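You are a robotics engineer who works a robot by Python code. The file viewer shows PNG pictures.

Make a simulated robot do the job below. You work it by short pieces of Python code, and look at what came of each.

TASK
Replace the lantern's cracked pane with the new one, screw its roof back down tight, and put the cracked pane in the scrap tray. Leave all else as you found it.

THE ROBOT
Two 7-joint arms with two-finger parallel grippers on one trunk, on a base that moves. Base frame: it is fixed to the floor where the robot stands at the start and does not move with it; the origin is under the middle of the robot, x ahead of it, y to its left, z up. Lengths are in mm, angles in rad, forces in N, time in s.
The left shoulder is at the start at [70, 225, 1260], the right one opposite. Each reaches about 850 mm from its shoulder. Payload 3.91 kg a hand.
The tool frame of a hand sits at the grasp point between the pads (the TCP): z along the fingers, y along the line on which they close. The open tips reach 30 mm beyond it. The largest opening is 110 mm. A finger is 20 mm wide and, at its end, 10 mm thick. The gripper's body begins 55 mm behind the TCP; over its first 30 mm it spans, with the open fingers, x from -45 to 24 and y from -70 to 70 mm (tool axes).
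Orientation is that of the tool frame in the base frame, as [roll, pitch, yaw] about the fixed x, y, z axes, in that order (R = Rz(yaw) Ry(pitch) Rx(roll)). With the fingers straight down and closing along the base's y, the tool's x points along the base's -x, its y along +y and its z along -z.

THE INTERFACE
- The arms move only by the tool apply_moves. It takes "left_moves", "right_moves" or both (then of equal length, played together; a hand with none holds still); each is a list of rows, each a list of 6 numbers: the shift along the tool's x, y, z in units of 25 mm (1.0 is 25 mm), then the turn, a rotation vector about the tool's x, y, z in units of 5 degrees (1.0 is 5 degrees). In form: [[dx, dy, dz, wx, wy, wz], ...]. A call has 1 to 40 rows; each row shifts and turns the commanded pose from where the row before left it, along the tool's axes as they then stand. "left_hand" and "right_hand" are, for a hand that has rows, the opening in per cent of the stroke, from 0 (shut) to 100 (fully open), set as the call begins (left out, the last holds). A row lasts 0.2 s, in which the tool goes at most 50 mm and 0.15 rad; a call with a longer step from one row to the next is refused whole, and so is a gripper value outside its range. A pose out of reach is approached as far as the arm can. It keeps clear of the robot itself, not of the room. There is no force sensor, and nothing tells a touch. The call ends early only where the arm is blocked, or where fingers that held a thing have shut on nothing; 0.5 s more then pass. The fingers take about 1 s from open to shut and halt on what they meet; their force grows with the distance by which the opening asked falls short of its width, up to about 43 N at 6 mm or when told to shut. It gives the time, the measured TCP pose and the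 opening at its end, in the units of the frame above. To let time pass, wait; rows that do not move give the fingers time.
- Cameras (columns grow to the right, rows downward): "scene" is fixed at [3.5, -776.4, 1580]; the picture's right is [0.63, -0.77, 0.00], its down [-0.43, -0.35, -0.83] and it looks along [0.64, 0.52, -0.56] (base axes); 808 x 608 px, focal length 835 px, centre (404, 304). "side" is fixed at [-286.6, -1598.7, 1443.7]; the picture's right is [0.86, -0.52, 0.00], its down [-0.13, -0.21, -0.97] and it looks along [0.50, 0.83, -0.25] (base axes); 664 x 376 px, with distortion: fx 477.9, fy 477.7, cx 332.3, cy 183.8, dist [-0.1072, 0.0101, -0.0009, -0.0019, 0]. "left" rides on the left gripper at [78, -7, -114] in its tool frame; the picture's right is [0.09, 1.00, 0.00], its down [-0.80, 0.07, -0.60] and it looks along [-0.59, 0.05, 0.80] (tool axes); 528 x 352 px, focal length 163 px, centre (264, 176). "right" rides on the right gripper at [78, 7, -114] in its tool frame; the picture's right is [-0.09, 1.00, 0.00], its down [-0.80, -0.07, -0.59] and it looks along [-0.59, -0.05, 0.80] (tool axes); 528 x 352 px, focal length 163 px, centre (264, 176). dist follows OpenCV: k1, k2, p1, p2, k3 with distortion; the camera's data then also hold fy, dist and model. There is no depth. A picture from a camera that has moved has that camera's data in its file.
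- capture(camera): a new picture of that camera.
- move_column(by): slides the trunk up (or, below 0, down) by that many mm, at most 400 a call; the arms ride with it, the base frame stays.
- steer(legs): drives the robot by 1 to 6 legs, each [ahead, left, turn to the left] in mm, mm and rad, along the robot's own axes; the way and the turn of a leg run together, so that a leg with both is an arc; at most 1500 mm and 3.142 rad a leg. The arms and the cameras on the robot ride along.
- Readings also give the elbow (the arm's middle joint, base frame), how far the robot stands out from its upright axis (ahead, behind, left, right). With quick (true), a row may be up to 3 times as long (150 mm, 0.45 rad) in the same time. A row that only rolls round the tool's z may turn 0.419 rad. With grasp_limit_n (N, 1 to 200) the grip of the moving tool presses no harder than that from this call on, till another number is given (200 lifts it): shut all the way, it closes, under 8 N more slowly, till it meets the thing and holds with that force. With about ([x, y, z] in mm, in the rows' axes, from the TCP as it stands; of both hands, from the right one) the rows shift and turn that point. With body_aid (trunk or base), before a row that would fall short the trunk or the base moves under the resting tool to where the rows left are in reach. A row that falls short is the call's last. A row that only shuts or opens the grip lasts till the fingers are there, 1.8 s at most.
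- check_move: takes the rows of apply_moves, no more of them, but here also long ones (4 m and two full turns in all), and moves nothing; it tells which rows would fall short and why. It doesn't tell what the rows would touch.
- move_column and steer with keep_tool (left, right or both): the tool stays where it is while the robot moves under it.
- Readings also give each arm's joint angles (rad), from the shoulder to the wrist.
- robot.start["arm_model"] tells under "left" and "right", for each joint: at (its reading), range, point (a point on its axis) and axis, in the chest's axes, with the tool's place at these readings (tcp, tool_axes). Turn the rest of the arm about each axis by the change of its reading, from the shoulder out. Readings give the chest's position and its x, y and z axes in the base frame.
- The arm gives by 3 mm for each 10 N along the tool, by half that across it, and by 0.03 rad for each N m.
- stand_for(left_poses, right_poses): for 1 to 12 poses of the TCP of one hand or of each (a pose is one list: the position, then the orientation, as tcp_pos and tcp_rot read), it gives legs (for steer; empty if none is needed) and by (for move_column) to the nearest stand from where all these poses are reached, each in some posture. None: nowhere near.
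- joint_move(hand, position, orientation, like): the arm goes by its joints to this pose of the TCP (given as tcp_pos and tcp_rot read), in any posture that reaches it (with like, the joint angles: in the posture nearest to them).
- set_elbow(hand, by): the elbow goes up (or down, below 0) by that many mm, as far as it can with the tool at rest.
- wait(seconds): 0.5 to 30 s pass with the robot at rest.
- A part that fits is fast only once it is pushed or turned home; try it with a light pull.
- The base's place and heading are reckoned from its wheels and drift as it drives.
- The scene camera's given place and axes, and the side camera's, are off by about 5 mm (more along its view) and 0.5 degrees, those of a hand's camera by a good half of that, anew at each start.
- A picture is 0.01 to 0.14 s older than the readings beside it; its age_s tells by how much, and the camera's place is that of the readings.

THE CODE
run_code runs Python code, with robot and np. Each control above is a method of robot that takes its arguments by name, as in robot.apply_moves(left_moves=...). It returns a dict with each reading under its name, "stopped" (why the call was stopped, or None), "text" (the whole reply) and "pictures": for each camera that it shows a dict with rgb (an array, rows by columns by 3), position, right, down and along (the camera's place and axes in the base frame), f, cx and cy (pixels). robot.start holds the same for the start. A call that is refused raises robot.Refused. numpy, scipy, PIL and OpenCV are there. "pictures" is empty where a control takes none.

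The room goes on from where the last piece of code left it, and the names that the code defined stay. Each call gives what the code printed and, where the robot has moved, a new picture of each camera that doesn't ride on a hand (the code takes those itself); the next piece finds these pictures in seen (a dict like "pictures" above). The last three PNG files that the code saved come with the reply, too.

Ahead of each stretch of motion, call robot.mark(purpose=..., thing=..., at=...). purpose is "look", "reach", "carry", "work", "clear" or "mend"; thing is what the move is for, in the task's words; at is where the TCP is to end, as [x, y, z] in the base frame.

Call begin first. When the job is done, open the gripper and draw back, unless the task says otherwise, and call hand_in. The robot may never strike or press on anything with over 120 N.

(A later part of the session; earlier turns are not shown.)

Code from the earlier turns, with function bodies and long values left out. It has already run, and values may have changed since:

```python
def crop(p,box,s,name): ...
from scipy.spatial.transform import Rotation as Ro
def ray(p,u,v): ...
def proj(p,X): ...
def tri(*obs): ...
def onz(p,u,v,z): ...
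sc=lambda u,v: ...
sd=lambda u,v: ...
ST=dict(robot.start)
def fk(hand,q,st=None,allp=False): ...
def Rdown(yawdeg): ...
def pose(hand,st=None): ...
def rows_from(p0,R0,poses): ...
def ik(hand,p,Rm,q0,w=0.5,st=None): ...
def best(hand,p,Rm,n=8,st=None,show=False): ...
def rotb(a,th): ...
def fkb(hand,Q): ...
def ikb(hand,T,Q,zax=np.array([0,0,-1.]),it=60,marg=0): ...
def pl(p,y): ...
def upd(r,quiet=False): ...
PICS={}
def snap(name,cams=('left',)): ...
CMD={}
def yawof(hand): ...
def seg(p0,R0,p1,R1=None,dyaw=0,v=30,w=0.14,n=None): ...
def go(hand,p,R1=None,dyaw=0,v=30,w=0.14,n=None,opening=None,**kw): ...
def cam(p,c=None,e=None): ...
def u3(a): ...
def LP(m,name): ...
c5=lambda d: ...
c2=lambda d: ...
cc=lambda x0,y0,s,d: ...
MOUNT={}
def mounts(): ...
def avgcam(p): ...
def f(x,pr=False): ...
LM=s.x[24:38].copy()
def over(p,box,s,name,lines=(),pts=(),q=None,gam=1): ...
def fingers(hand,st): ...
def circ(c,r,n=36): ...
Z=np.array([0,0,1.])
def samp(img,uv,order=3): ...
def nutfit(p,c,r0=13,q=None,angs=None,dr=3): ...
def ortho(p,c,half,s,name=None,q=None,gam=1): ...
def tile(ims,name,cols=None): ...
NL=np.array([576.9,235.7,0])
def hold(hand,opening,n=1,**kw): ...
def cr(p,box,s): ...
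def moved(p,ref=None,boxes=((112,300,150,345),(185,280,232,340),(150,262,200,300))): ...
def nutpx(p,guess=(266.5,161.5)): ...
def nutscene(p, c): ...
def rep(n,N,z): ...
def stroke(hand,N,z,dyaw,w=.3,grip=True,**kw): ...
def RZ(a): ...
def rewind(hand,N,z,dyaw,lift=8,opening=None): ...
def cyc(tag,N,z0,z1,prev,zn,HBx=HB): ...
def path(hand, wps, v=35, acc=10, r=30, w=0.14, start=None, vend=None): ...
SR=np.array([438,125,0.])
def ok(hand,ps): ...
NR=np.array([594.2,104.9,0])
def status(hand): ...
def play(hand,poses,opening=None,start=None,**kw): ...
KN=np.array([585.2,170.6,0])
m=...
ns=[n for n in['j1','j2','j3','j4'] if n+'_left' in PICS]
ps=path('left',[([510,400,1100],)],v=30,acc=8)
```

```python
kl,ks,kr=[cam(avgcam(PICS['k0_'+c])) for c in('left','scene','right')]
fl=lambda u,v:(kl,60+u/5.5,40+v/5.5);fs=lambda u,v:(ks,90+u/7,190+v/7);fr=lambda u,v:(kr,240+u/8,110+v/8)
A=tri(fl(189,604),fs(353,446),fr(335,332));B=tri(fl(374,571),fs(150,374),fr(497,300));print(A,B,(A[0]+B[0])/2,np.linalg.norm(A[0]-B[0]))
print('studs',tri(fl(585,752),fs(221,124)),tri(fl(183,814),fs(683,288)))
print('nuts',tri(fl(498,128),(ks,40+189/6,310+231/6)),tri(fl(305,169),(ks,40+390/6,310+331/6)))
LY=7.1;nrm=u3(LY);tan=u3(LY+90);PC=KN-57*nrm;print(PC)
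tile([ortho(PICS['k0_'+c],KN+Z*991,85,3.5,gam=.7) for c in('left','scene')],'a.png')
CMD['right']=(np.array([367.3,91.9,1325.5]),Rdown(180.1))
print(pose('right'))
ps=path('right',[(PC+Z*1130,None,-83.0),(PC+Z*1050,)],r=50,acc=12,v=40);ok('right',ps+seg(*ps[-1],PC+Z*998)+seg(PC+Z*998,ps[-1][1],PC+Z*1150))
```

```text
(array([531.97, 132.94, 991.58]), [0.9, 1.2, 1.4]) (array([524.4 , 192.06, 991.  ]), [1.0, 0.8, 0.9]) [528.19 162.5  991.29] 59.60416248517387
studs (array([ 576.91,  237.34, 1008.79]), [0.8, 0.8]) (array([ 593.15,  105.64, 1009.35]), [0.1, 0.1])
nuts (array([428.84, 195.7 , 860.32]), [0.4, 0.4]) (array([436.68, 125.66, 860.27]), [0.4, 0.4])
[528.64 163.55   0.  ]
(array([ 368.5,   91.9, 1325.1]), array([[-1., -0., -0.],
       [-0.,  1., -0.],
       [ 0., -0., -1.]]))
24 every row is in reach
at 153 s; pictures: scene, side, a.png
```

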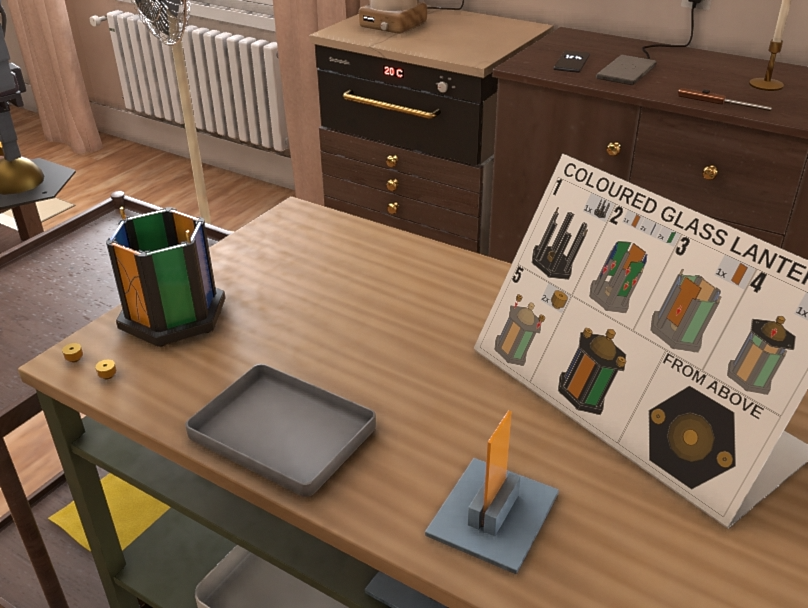

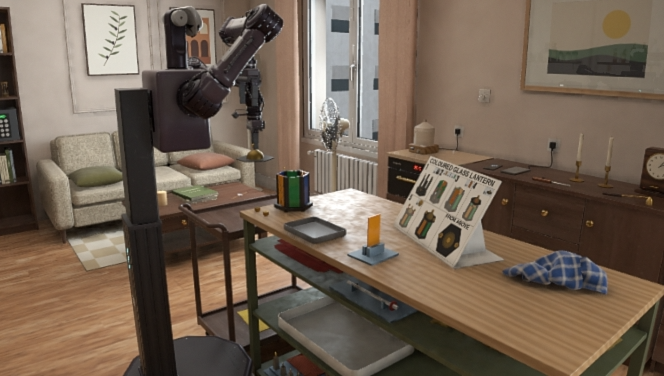

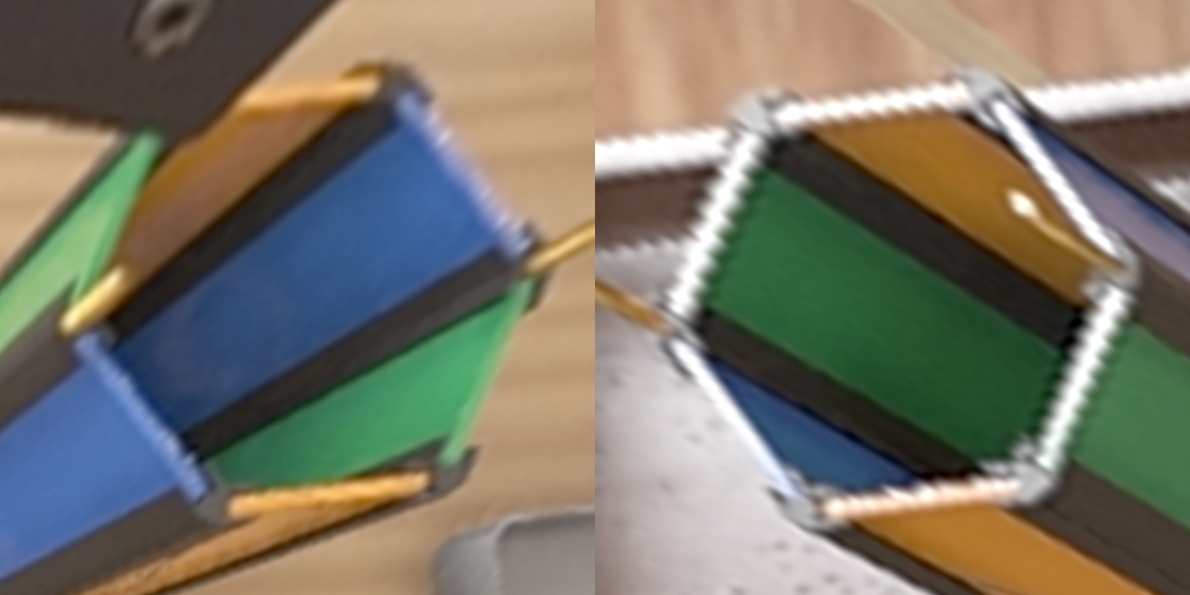

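```python
PC=np.array([528.4,163.3,0])
robot.mark(purpose='reach',thing="cracked pane",at=[528.4,163.3,998])
CMD['right']=(np.array([367.8,91.9,1325.3]),Rdown(180.1))
ps=path('right',[(PC+Z*1140,None,-83.0)],acc=14,v=42);play('right',ps,opening=20);snap('l0',('right','scene','left'))
ps=path('right',[(PC+Z*1035,)],acc=12,v=35);play('right',ps);snap('l1',('right','scene','left'))
def pane_rect(c,ang,w=59.6,t=4):
    n=u3(ang);a=u3(ang+90);return [c+a*sa*w/2+n*sn*t/2 for sa,sn in[(1,1),(1,-1),(-1,-1),(-1,1),(1,1)]]
def panes(K=None,ly=None,z=991.3,ap=57.2):
    K=KN if K is None else K;ly=LY if ly is None else ly
    return [pane_rect(K+ap*u3(ly+a)+Z*z,ly+a) for a in range(0,360,60)]
over(PICS['l0_right'],(220,70,350,190),8,'a.png',panes()+fingers('right',PICS['l0_right']['st']))
over(PICS['l1_right'],(220,60,390,200),7,'b.png',panes()+fingers('right',ST))
tile([over(PICS['l1_scene'],(85,190,175,280),7,None,panes()+fingers('right',ST)),over(PICS['l1_left'],(60,100,170,210),5.7,None,panes()+fingers('right',ST))],'c.png')
```

```text
right t 156.2 p [ 525.4  162.4 1139.5] d [-3.  -0.9 -0.5] yaw 97.29 tilt [-3.79 -6.53] w 20.0 q [ 2.08 -0.03 -1.99  1.5  -1.18  0.54 -1.75]
right t 157.7 p [ 526.1  162.3 1035. ] d [-2.3 -1.   0. ] yaw 97.29 tilt [-3.79 -6.53] w 20.0 q [ 1.89 -0.07 -2.1   1.46 -1.06  0.37 -1.73]
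at 158 s; pictures: scene, side, a.png, b.png, c.png
```

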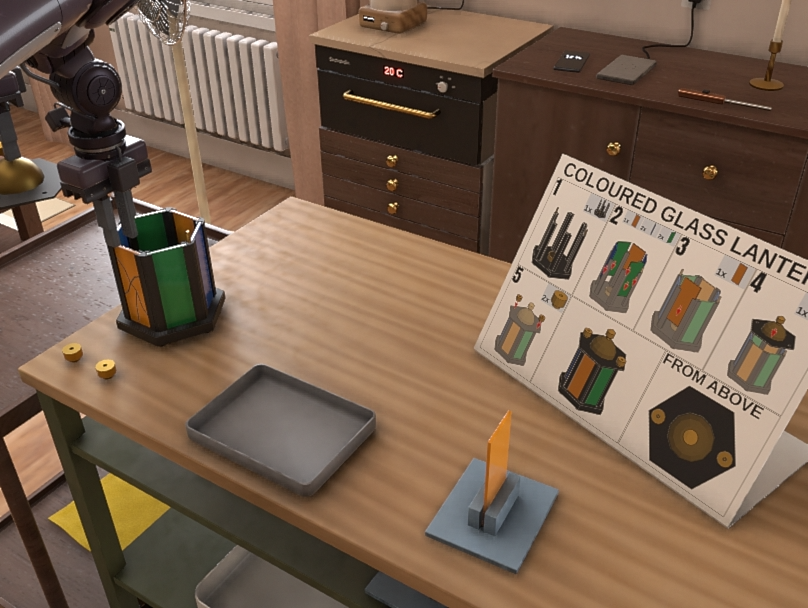

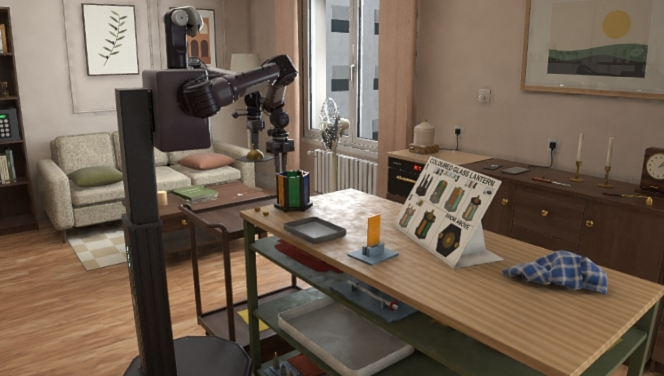

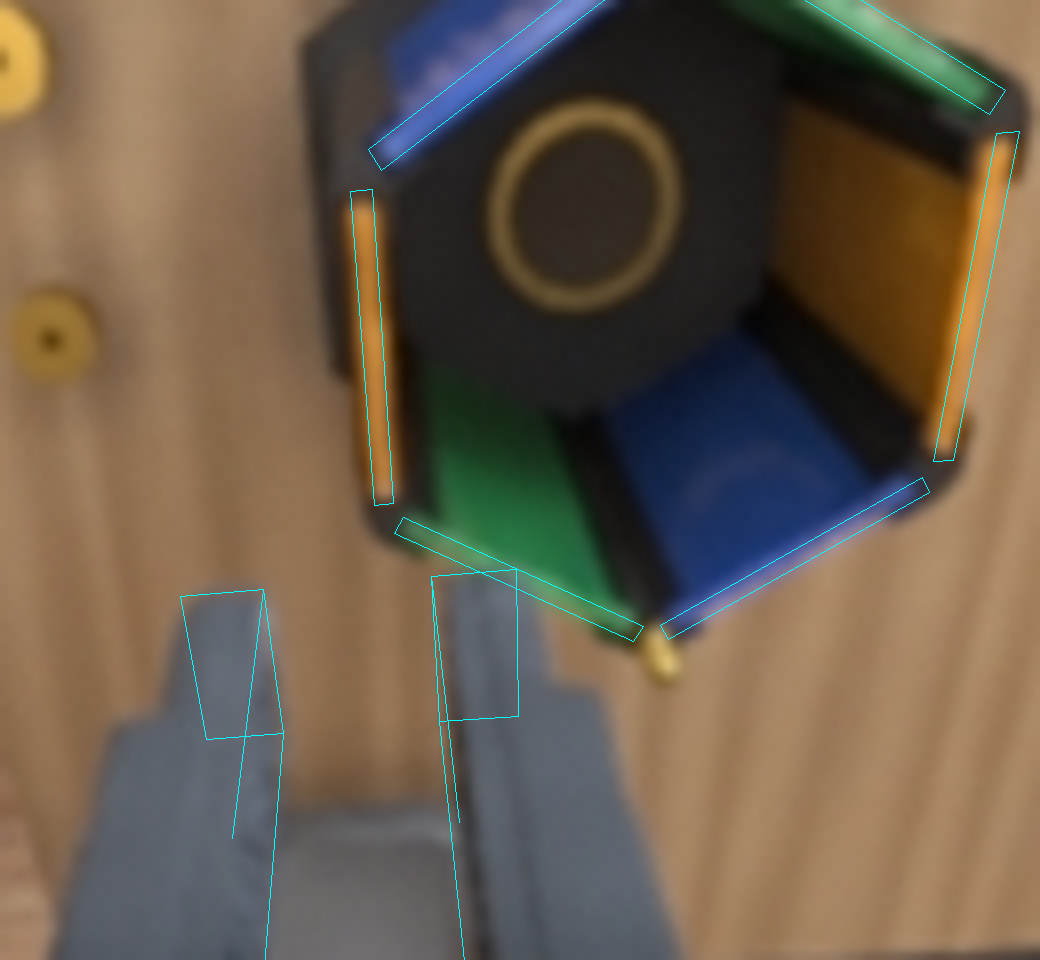

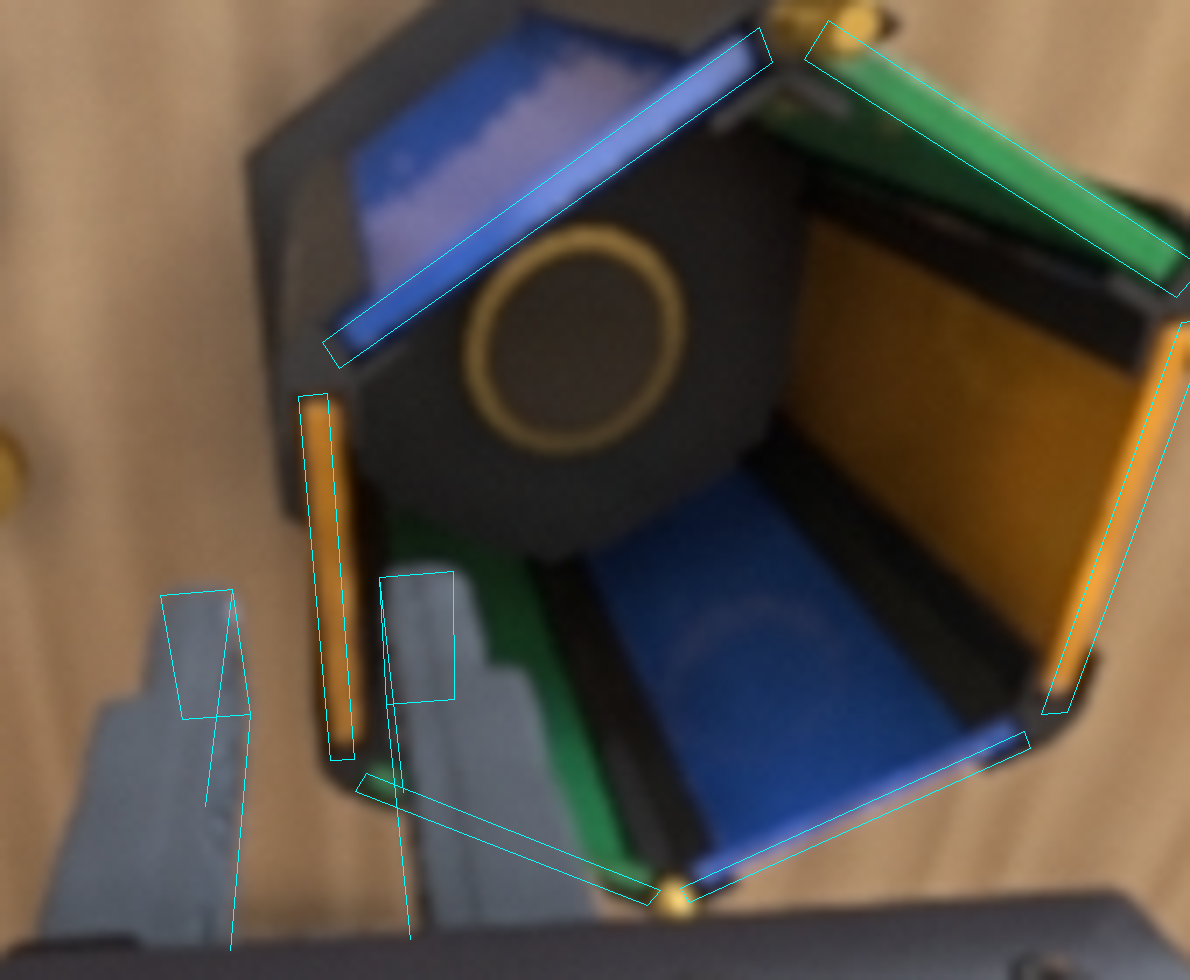

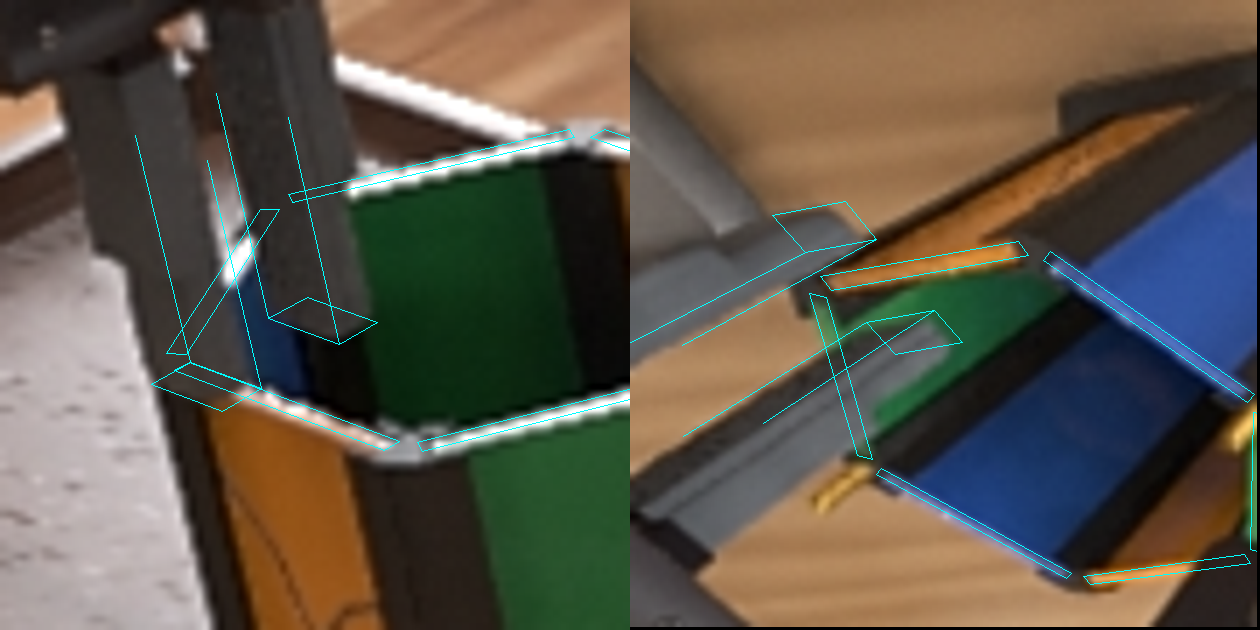

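```python
def est(p):
    q=avgcam(p);o,M=MOUNT[p['cam']];Rm=np.array([q['right'],q['down'],q['along']]).T@M.T;return q['position']-Rm@o,Rm
for n in['s1','k0','l0','l1']:
    t,Rm=est(PICS[n+'_right']);print(t,Rm[:2,2]*1000,np.degrees(np.arctan2(Rm[1,0],Rm[0,0])),fk('right',PICS[n+'_right']['st']['right_joint angles'],PICS[n+'_right']['st'])[1][:2,2]*1000)
def tilted(Rm,tx,ty): # lean a downward tool so that its z axis gains (tx,ty) mrad
    return Ro.from_rotvec(np.array([ty,-tx,0])/1000).as_matrix()@Rm
CMD['right']=(CMD['right'][0]-1.7*nrm-.7*tan,tilted(CMD['right'][1],-3,-4));print(CMD['right'][1][:2,2]*1000)
RP=Rdown(97.1)
play('right',path('right',[(PC+Z*1022,RP),(PC+Z*998,)],v=14,acc=8,r=3));snap('l2',('right','scene','left'))
hold('right',0,grasp_limit_n=25);snap('l3',('right','scene','left'));print(moved(PICS['l3_scene'],PICS['k0_scene']))
robot.mark(purpose='work',thing="pull the cracked pane out of its slots",at=[528.4,163.3,1140])
play('right',path('right',[(PC+Z*1008,)],v=5,acc=3));snap('l4',('right','scene','left'));print(moved(PICS['l4_scene'],PICS['k0_scene']))
tile([cr(PICS[n+'_right'],(230,100,300,200),5) for n in['l2','l3','l4']],'a.png')
tile([cr(PICS[n+'_scene'],(90,210,230,350),4.5) for n in['l3','l4']],'b.png')
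```

```text
[ 367.57   91.67 1324.83] [-0.87 -2.61] -179.8378390336676 [ 0.83 -1.05]
[ 368.15   91.84 1324.95] [-0.6  -2.81] -179.8429355766459 [2.19 0.17]
[ 525.14  162.29 1139.34] [-4.14 -7.03] 97.2999705362329 [ 0.78 -4.96]
[ 525.58  162.84 1035.19] [-4.47 -7.07] 97.28805336583238 [ 0.5  -5.02]
[-3. -4.]
right t 158.8 p [527.8 163.5 998.5] d [-0.6  0.2  0.5] yaw 97.29 tilt [ 2.95 -2.65] w 20.0 q [ 1.81 -0.1  -2.15  1.41 -1.01  0.32 -1.74]
right t 160.7 p [ 528.5  161.4 1000. ] d [ 0.1 -1.9  2. ] yaw 97.29 tilt [ 4.94 -2.39] w 3.1 q [ 1.81 -0.09 -2.15  1.42 -1.01  0.32 -1.74]
[ 0.01  0.09  0.    0.05 -0.01  0.02]
right t 161.6 p [ 528.3  161.7 1008.4] d [-0.1 -1.6  0.4] yaw 97.29 tilt [ 4.94 -2.39] w 3.1 q [ 1.83 -0.09 -2.13  1.42 -1.02  0.33 -1.73]
[-0.01 -0.23 -0.01  0.08 -0.01  0.01]
at 162 s; pictures: scene, side, a.png, b.png
```

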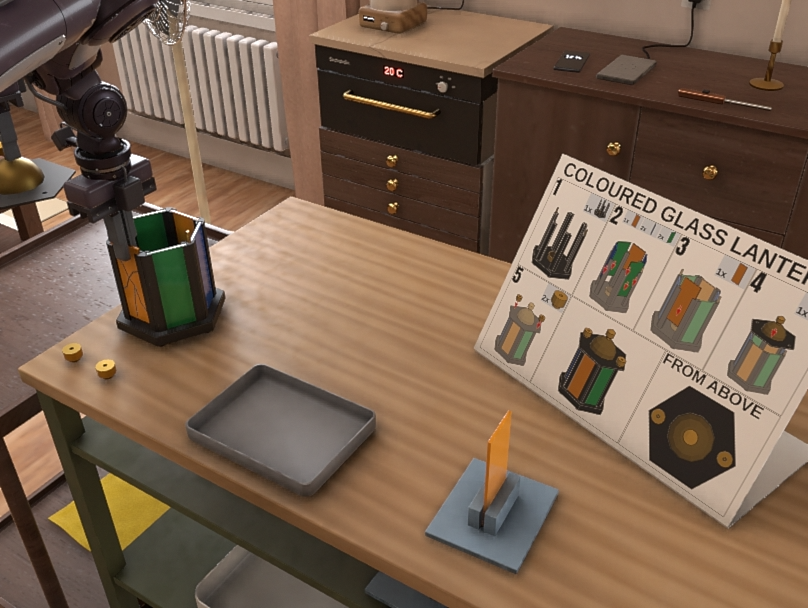

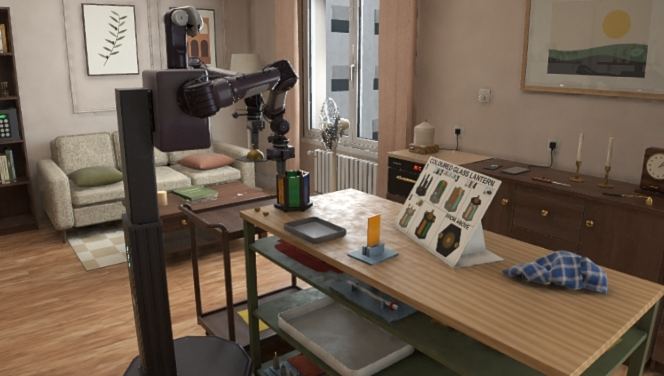

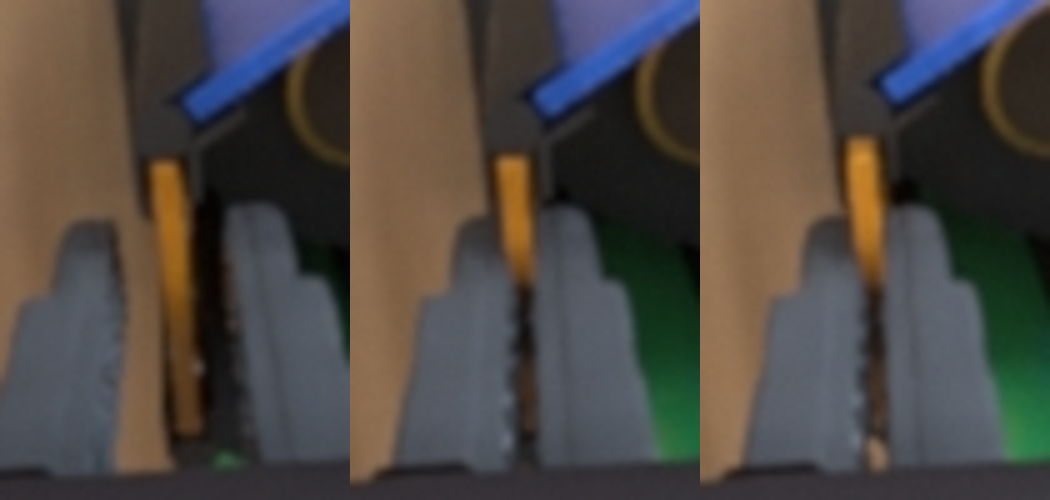

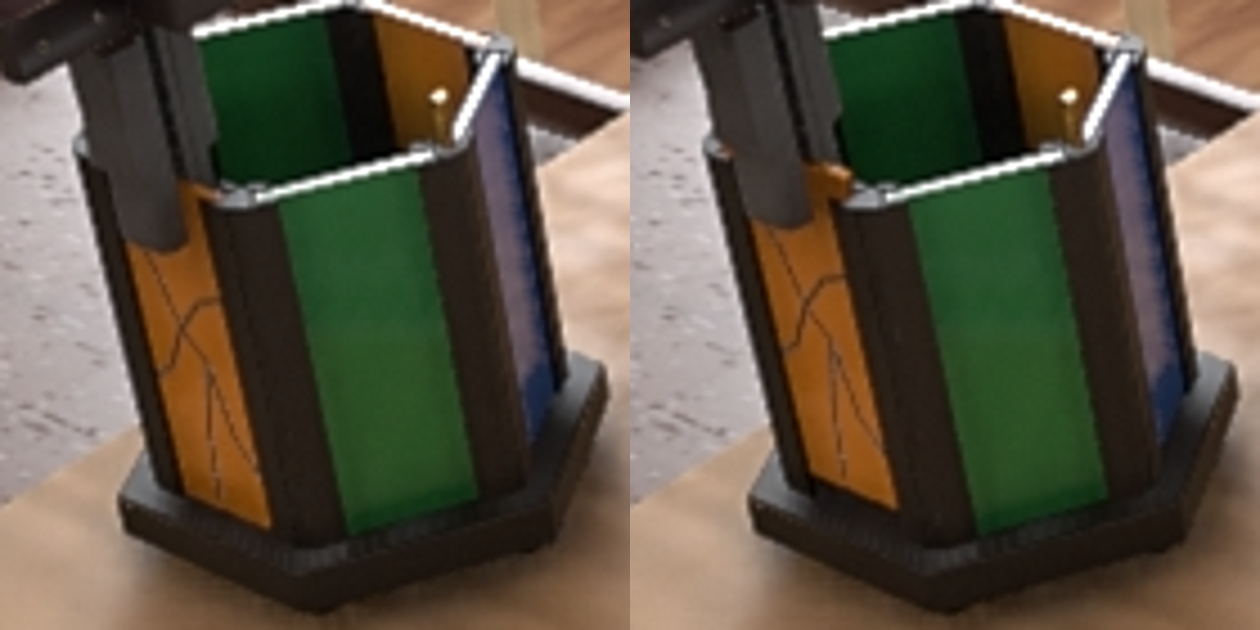

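```python
BX=((112,318,128,342),(185,280,232,340),(165,205,215,255))
play('right',path('right',[(PC+Z*1122,)],v=16,acc=6));snap('l5',('right','scene','left','side'));print(moved(PICS['l5_scene'],PICS['k0_scene'],BX))
play('right',path('right',[(PC+Z*1137,)],v=8,acc=5));snap('l6',('right','scene','left','side'));print(moved(PICS['l6_scene'],PICS['k0_scene'],BX))
tile([cr(PICS[n+'_right'],(240,75,290,155),10) for n in['l5','l6']],'a.png')
tile([cr(PICS[n+'_scene'],(85,140,165,275),7) for n in['l5','l6']],'b.png')
tile([cr(PICS[n+'_left'],(0,120,160,220),6) for n in['l5','l6']],'c.png',1)
```

```text
right t 163.9 p [ 528.7  161.8 1123.7] d [ 0.3 -1.5  1.7] yaw 97.29 tilt [ 4.94 -2.39] w 3.1 q [ 2.05 -0.03 -2.    1.49 -1.17  0.5  -1.75]
[ 0.03  0.01 -0.    0.05 -0.   -0.01]
right t 164.9 p [ 527.5  162.7 1140.1] d [-0.9 -0.6  3.1] yaw 97.29 tilt [ 4.94 -2.39] w 3.1 q [ 2.07 -0.02 -1.98  1.49 -1.19  0.53 -1.75]
[ 0.03  0.04 -0.    0.05 -0.   -0.01]
at 165 s; pictures: scene, side, a.png, b.png, c.png
```

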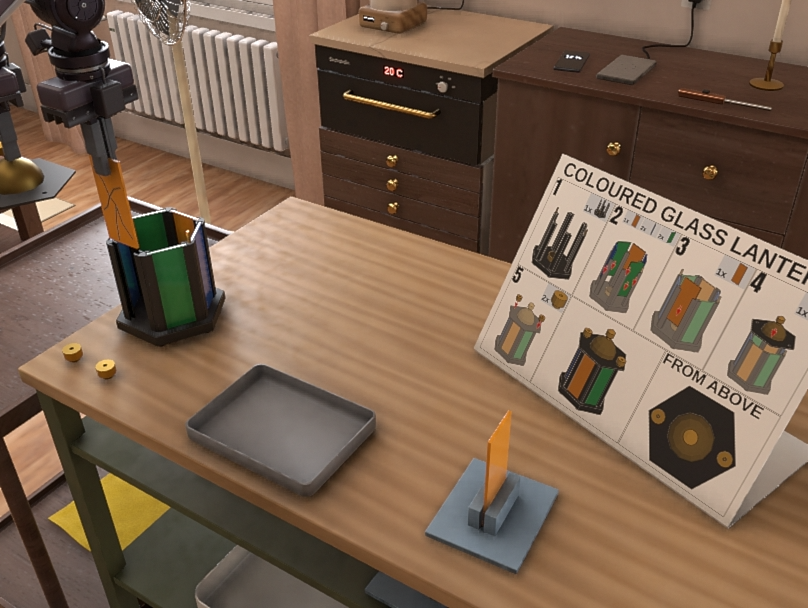

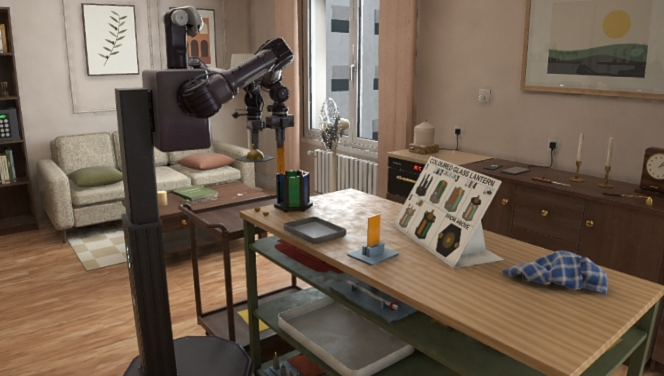

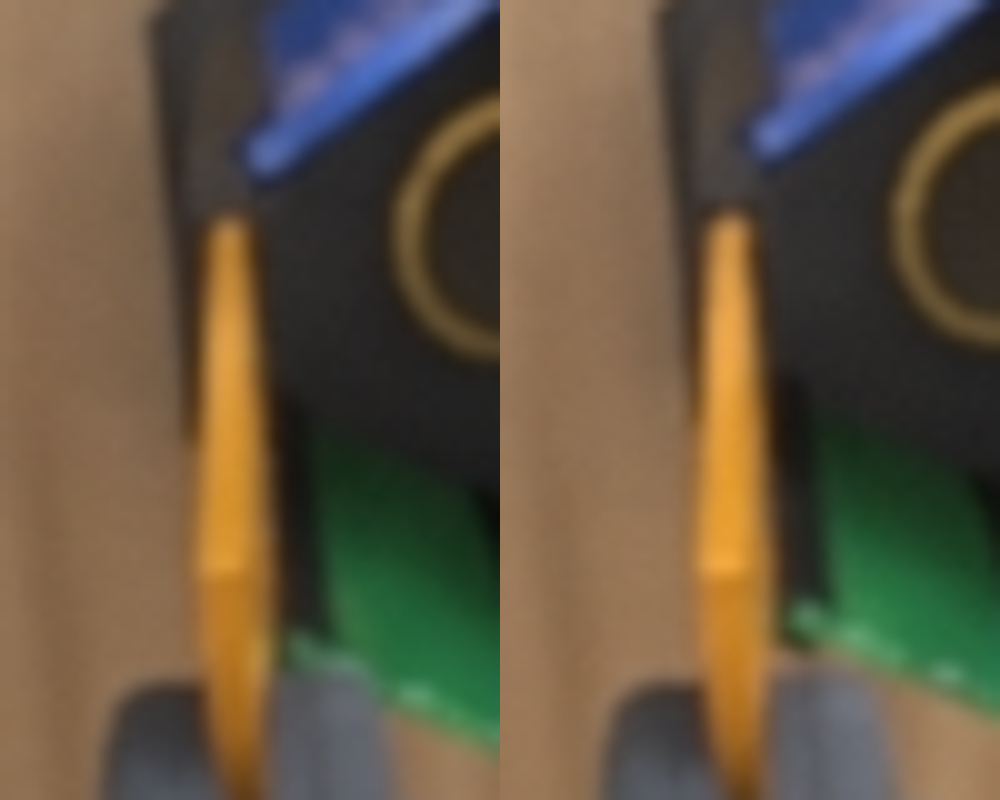

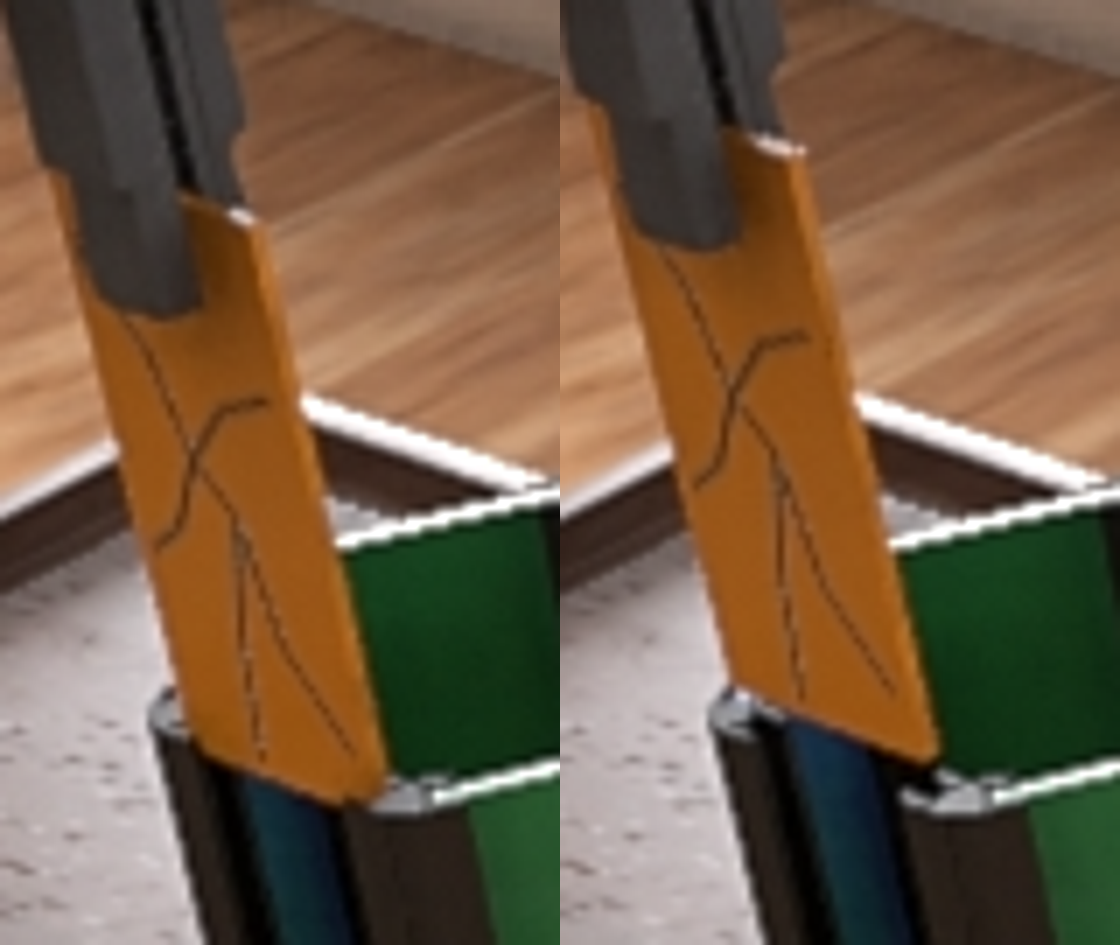

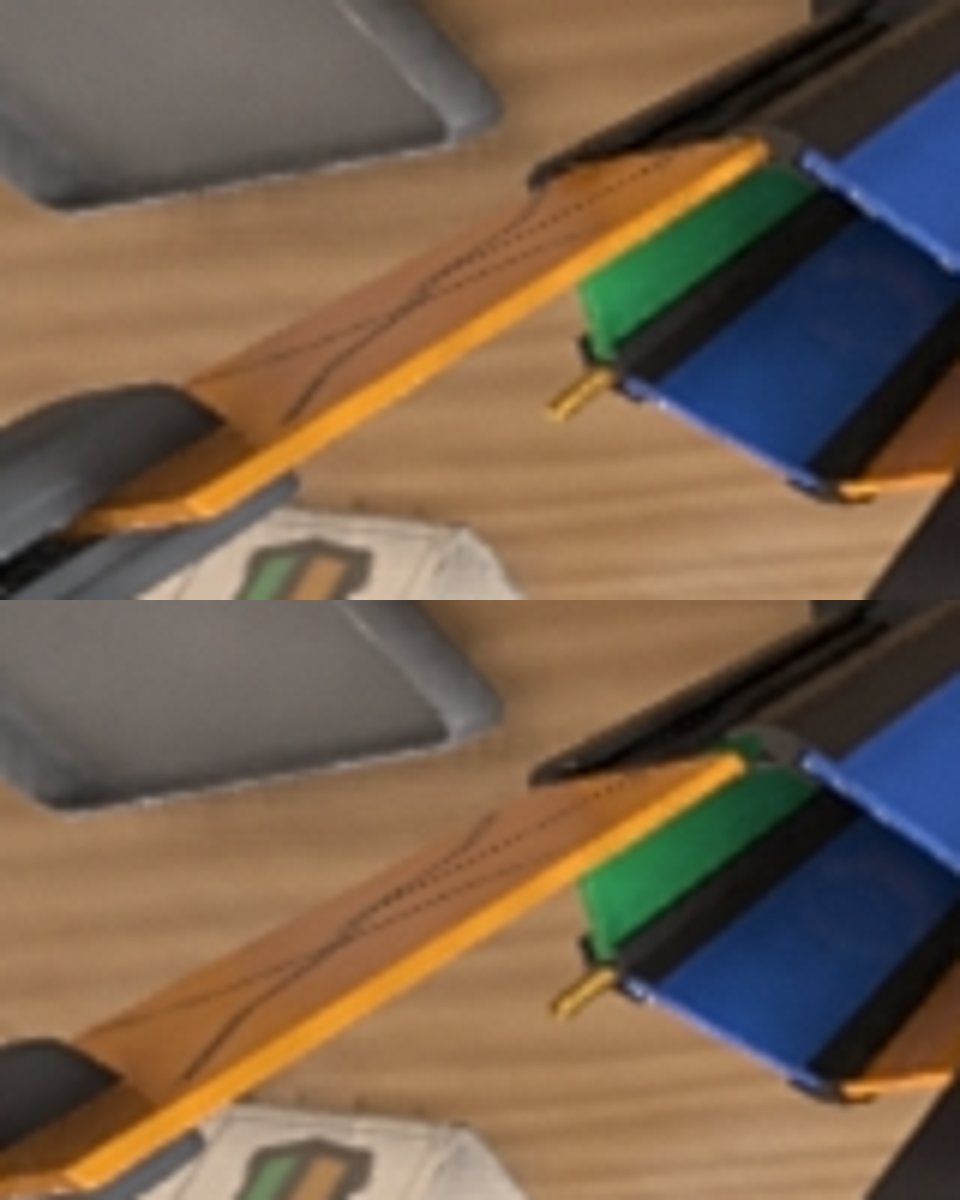

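```python
OUT_CMD=CMD['right']
ks=cam(PICS['l6_scene']);kd=cam(PICS['l6_side']);kl=cam(avgcam(PICS['l6_left']));kr=cam(avgcam(PICS['s1_right']))
s5=lambda u,v:(ks,170+u/5,340+v/5);sd=lambda u,v:(kd,230+u/6,140+v/6)
for a,b,c in [((84,425),(326,503),(442,219)),((450,120),(505,461),(468,295)),((1025,368),(695,538),None),((680,724),(510,590),(340,243))]:
    o=[s5(*a),sd(*b)]+([(kr,c[0]/2,c[1]/2)] if c else []);print(tri(*o))
sb=lambda u,v:(ks,410+u/5,390+v/5)
print('new pane',tri(sb(396,262),sd(829,467),(kr,222/2,331/2)),tri(sb(501,103),sd(902,442),(kr,247/2,354/2)))
print('plate',tri(sb(77,712),sd(705,686)),tri(sb(533,903),sd(850,746)),tri(sb(744,497),sd(1013,680)))
tile([ortho(PICS[n],np.array([520,-140,860.]),140,2) for n in['l6_scene','l6_left','s1_right','i2_left']],'a.png',2)
crop(PICS['i2_left'],(0,100,260,300),4,'b.png')
```

```text
(array([427.65, -61.7 , 861.34]), [1.9, 0.8, 2.2])
(array([568.47, -43.9 , 861.35]), [2.1, 2.7, 0.9])
(array([ 595.99, -229.24,  857.56]), [0.8, 0.8])
(array([ 452.04, -251.35,  860.52]), [1.9, 2.1, 1.5])
new pane (array([ 542.73, -440.46,  975.11]), [2.6, 3.4, 3.9]) (array([ 596.  , -430.43,  975.11]), [2.2, 2.0, 1.3])
plate (array([ 499.35, -388.26,  838.34]), [0.1, 0.1]) (array([ 519.55, -496.03,  838.6 ]), [0.3, 0.3]) (array([ 647.68, -471.51,  838.54]), [0.4, 0.4])
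at 165 s; pictures: a.png, b.png
```

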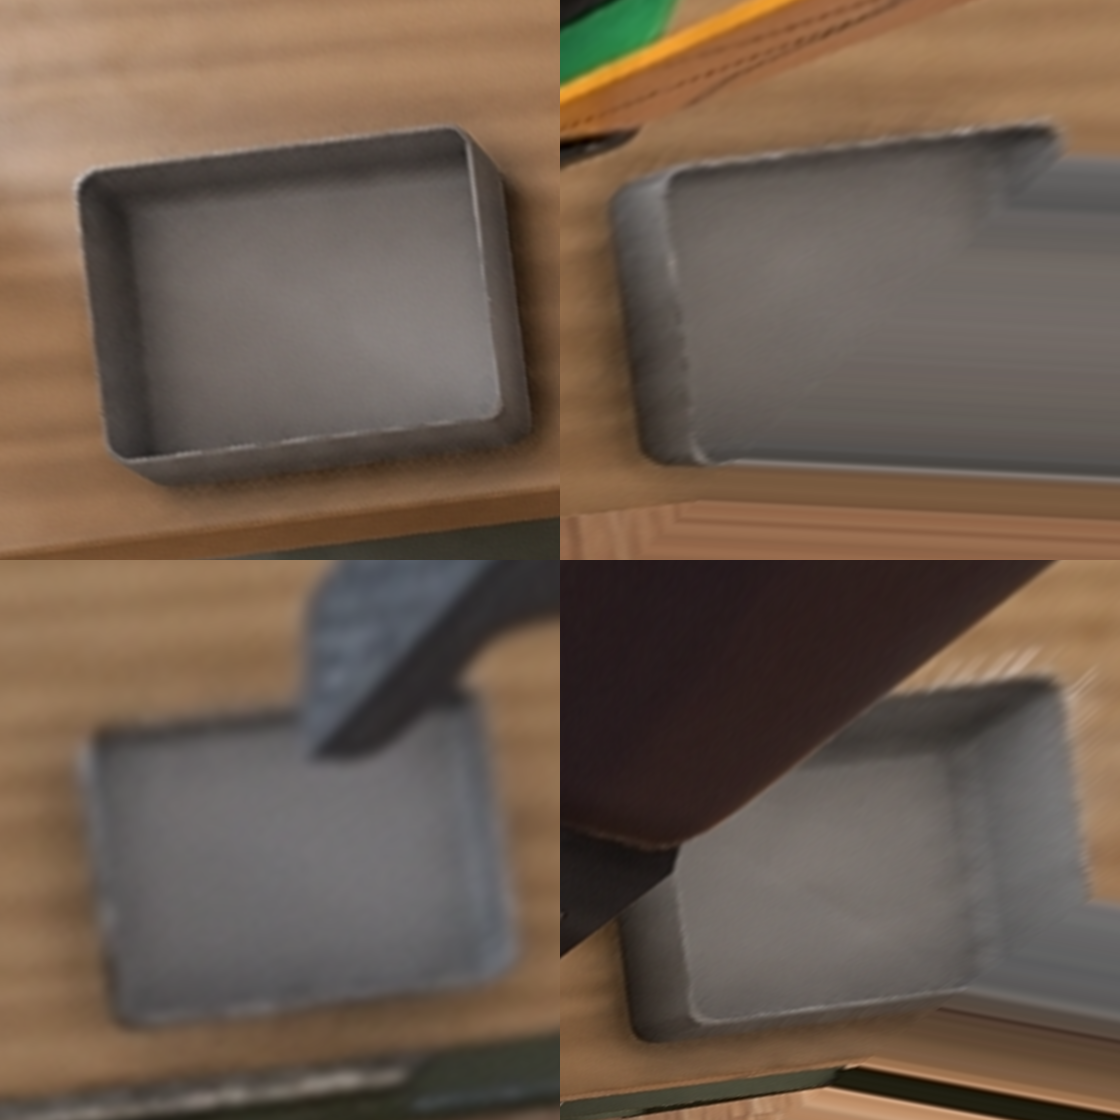

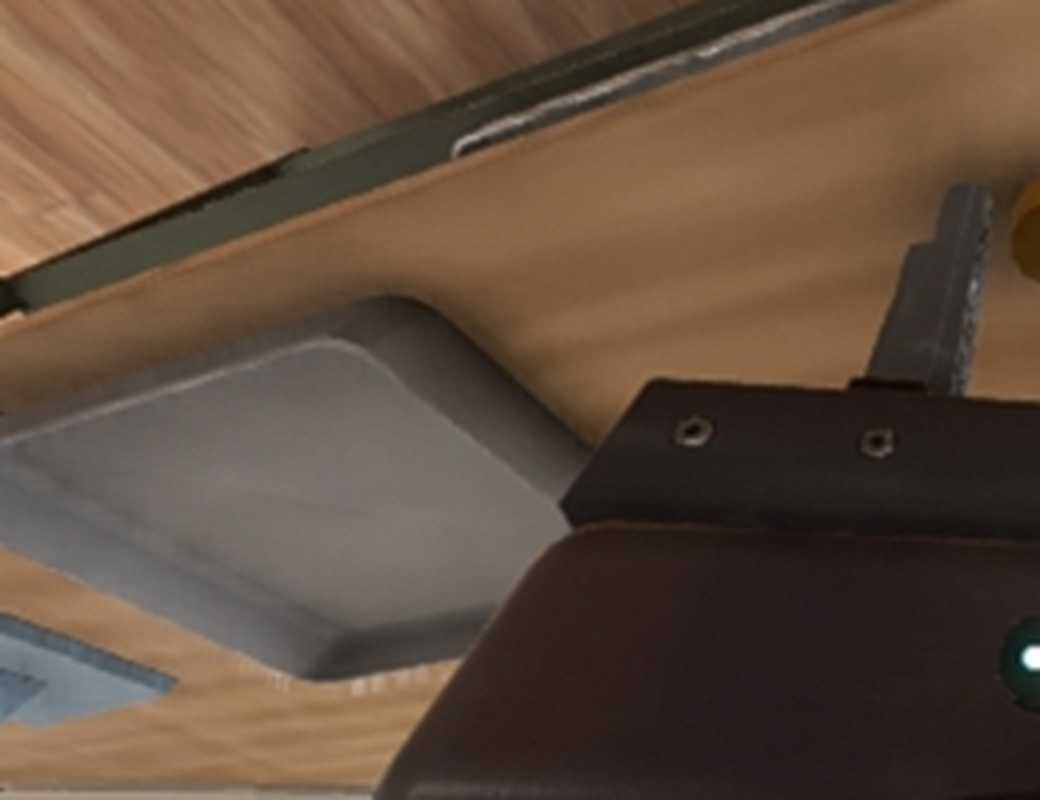

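```python
def path_about(hand,o,wps,start=None,**kw):
    p0,R0=start or CMD[hand];o=np.array(o,float)
    return [(p-Rm@o,Rm) for p,Rm in path(hand,wps,start=(p0+R0@o,R0),**kw)]
TC=np.array([511,-147,0.]);ta=u3(97.3);tb=u3(7.3)
def Rlean(th):
    z=np.cos(np.radians(th))*ta-np.sin(np.radians(th))*Z;return np.array([tb,np.cross(z,tb),z]).T
CMD['right']=(CMD['right'][0]+[-.2,-1.2,1.6],CMD['right'][1])
FOOT=[0,0,138.5];Bp=TC+85*ta
ps=path_about('right',FOOT,[(PC+Z*1022,),([506,30,1020],Ro.from_euler('z',25,degrees=True).as_matrix()@Rlean(65)),(Bp+Z*910,Rlean(45)),(Bp+Z*872,)],v=28,w=.13,acc=8,r=30)
end=ps[-1][0]-Z*25
robot.mark(purpose='carry',thing="cracked pane, to the scrap tray",at=[float(x) for x in end])
if ok('right',ps+seg(*ps[-1],end-Z*40-ta*20)):
    play('right',ps);snap('m0',('right','scene','left','side'))
def pane3d(t,Rm,top=8.5,w=58):
    ls=[]
    for y in(2,-2): ls.append([t+Rm@np.array([x,y,z]) for x,z in[(w/2,top),(w/2,top+130),(-w/2,top+130),(-w/2,top),(w/2,top)]])
    return ls
def trayl(): return [[TC+sa*a*ta+sb_*b*tb+Z*z for sa,sb_ in[(1,1),(1,-1),(-1,-1),(-1,1),(1,1)]] for a,b,z in[(98.5,73.5,863),(97,72,843)]]
t,Rm=est(PICS['m0_right']);print(t+Rm@FOOT)
ls=pane3d(t,Rm)+trayl()
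over(PICS['m0_right'],(130,0,430,200),3.6,'a.png',ls);over(PICS['m0_scene'],(170,280,400,510),4.5,'b.png',ls+fingers('right',ST));over(PICS['m0_left'],(0,70,130,180),7,'c.png',ls)
```

```text
23 every row is in reach
right t 169.7 p [ 513.7 -159.5  967.7] d [ 1.06  0.33 -2.23] yaw 7.22 tilt [-88.18 701.73] w 3.1 q [ 1.47  1.13 -1.98  1.54 -0.79  0.72 -1.19]
[500.85 -61.4  870.56]
at 170 s; pictures: scene, side, a.png, b.png, c.png
```

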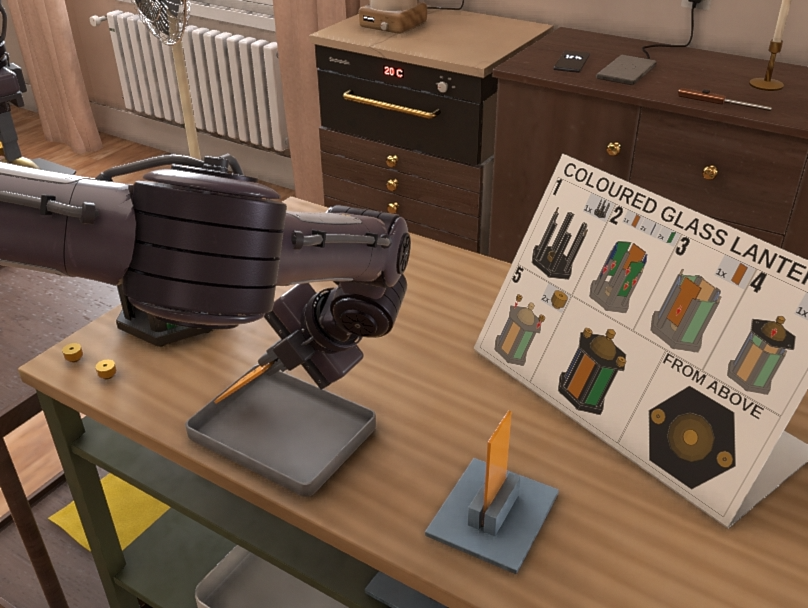

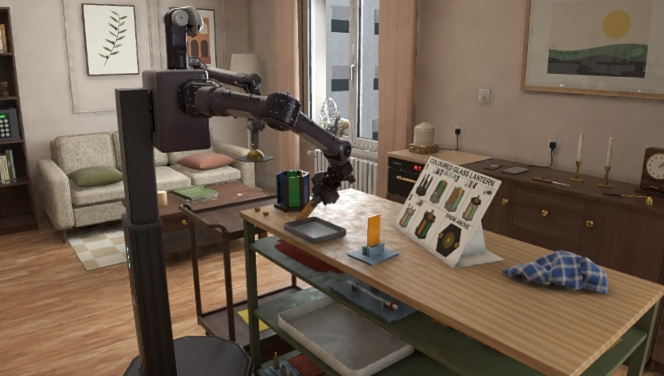

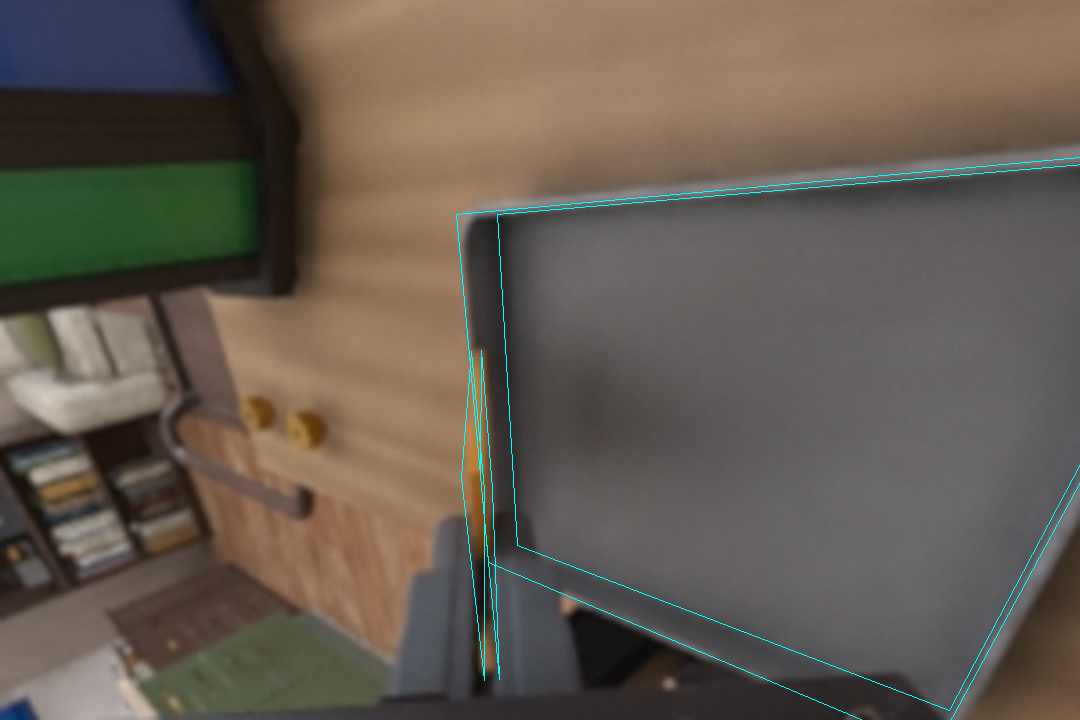

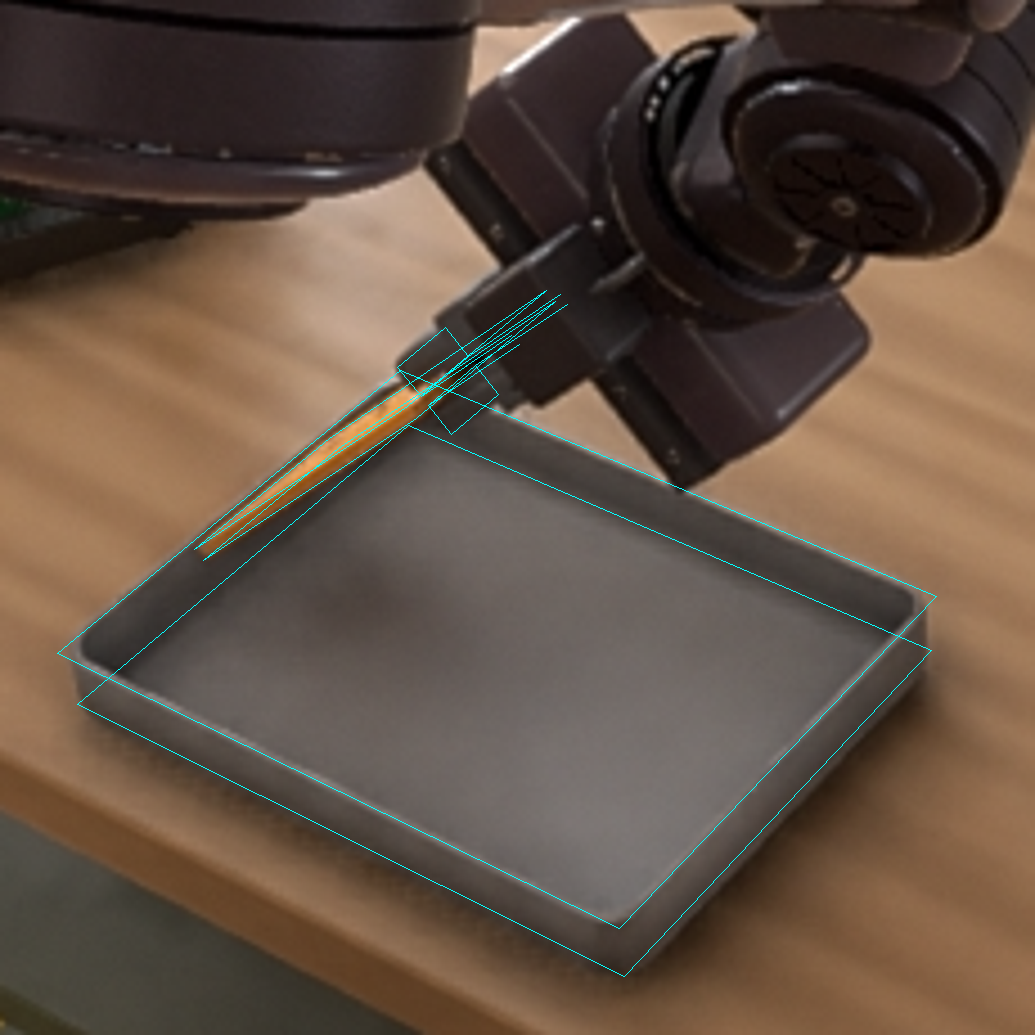

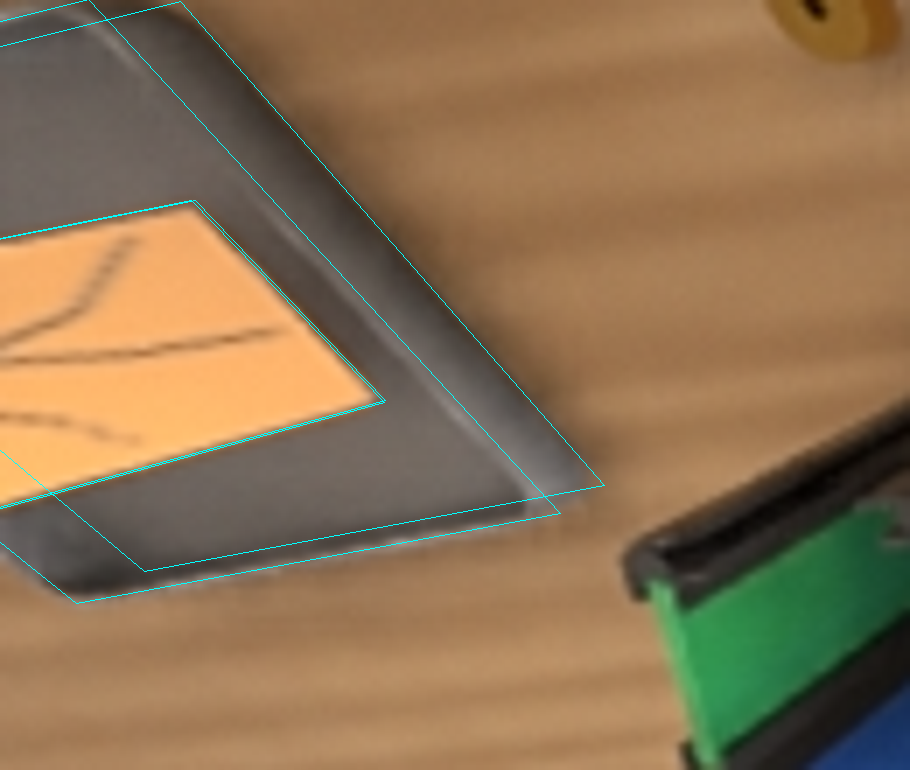

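```python
Bp=TC+82.5*ta
play('right',path_about('right',FOOT,[(Bp+Z*846.8,)],v=10,acc=4));snap('m1',('right','scene','left'))
t,Rm=est(PICS['m1_right']);print(t+Rm@FOOT)
hold('right',86);snap('m2',('right','scene','left','side'))
tile([cr(PICS[n+'_right'],(230,60,360,200),4.5) for n in['m1','m2']],'a.png')
tile([cr(PICS[n+'_scene'],(180,320,390,500),3.2) for n in['m1','m2']],'b.png')
tile([cr(PICS[n+'_left'],(0,70,110,180),5) for n in['m1','m2']],'c.png')
```

```text
right t 171.0 p [ 514.6 -160.9  944.2] d [ 1.64  1.41 -0.53] yaw 7.33 tilt [-88.45 703.83] w 3.1 q [ 1.41  1.1  -1.99  1.48 -0.74  0.72 -1.21]
[501.36 -63.07 845.26]
right t 172.2 p [ 514.6 -160.5  944.4] d [ 1.64  1.81 -0.33] yaw 7.33 tilt [-92.56 702.59] w 85.9 q [ 1.41  1.09 -1.99  1.48 -0.74  0.73 -1.21]
at 172 s; pictures: scene, side, a.png, b.png, c.png
```

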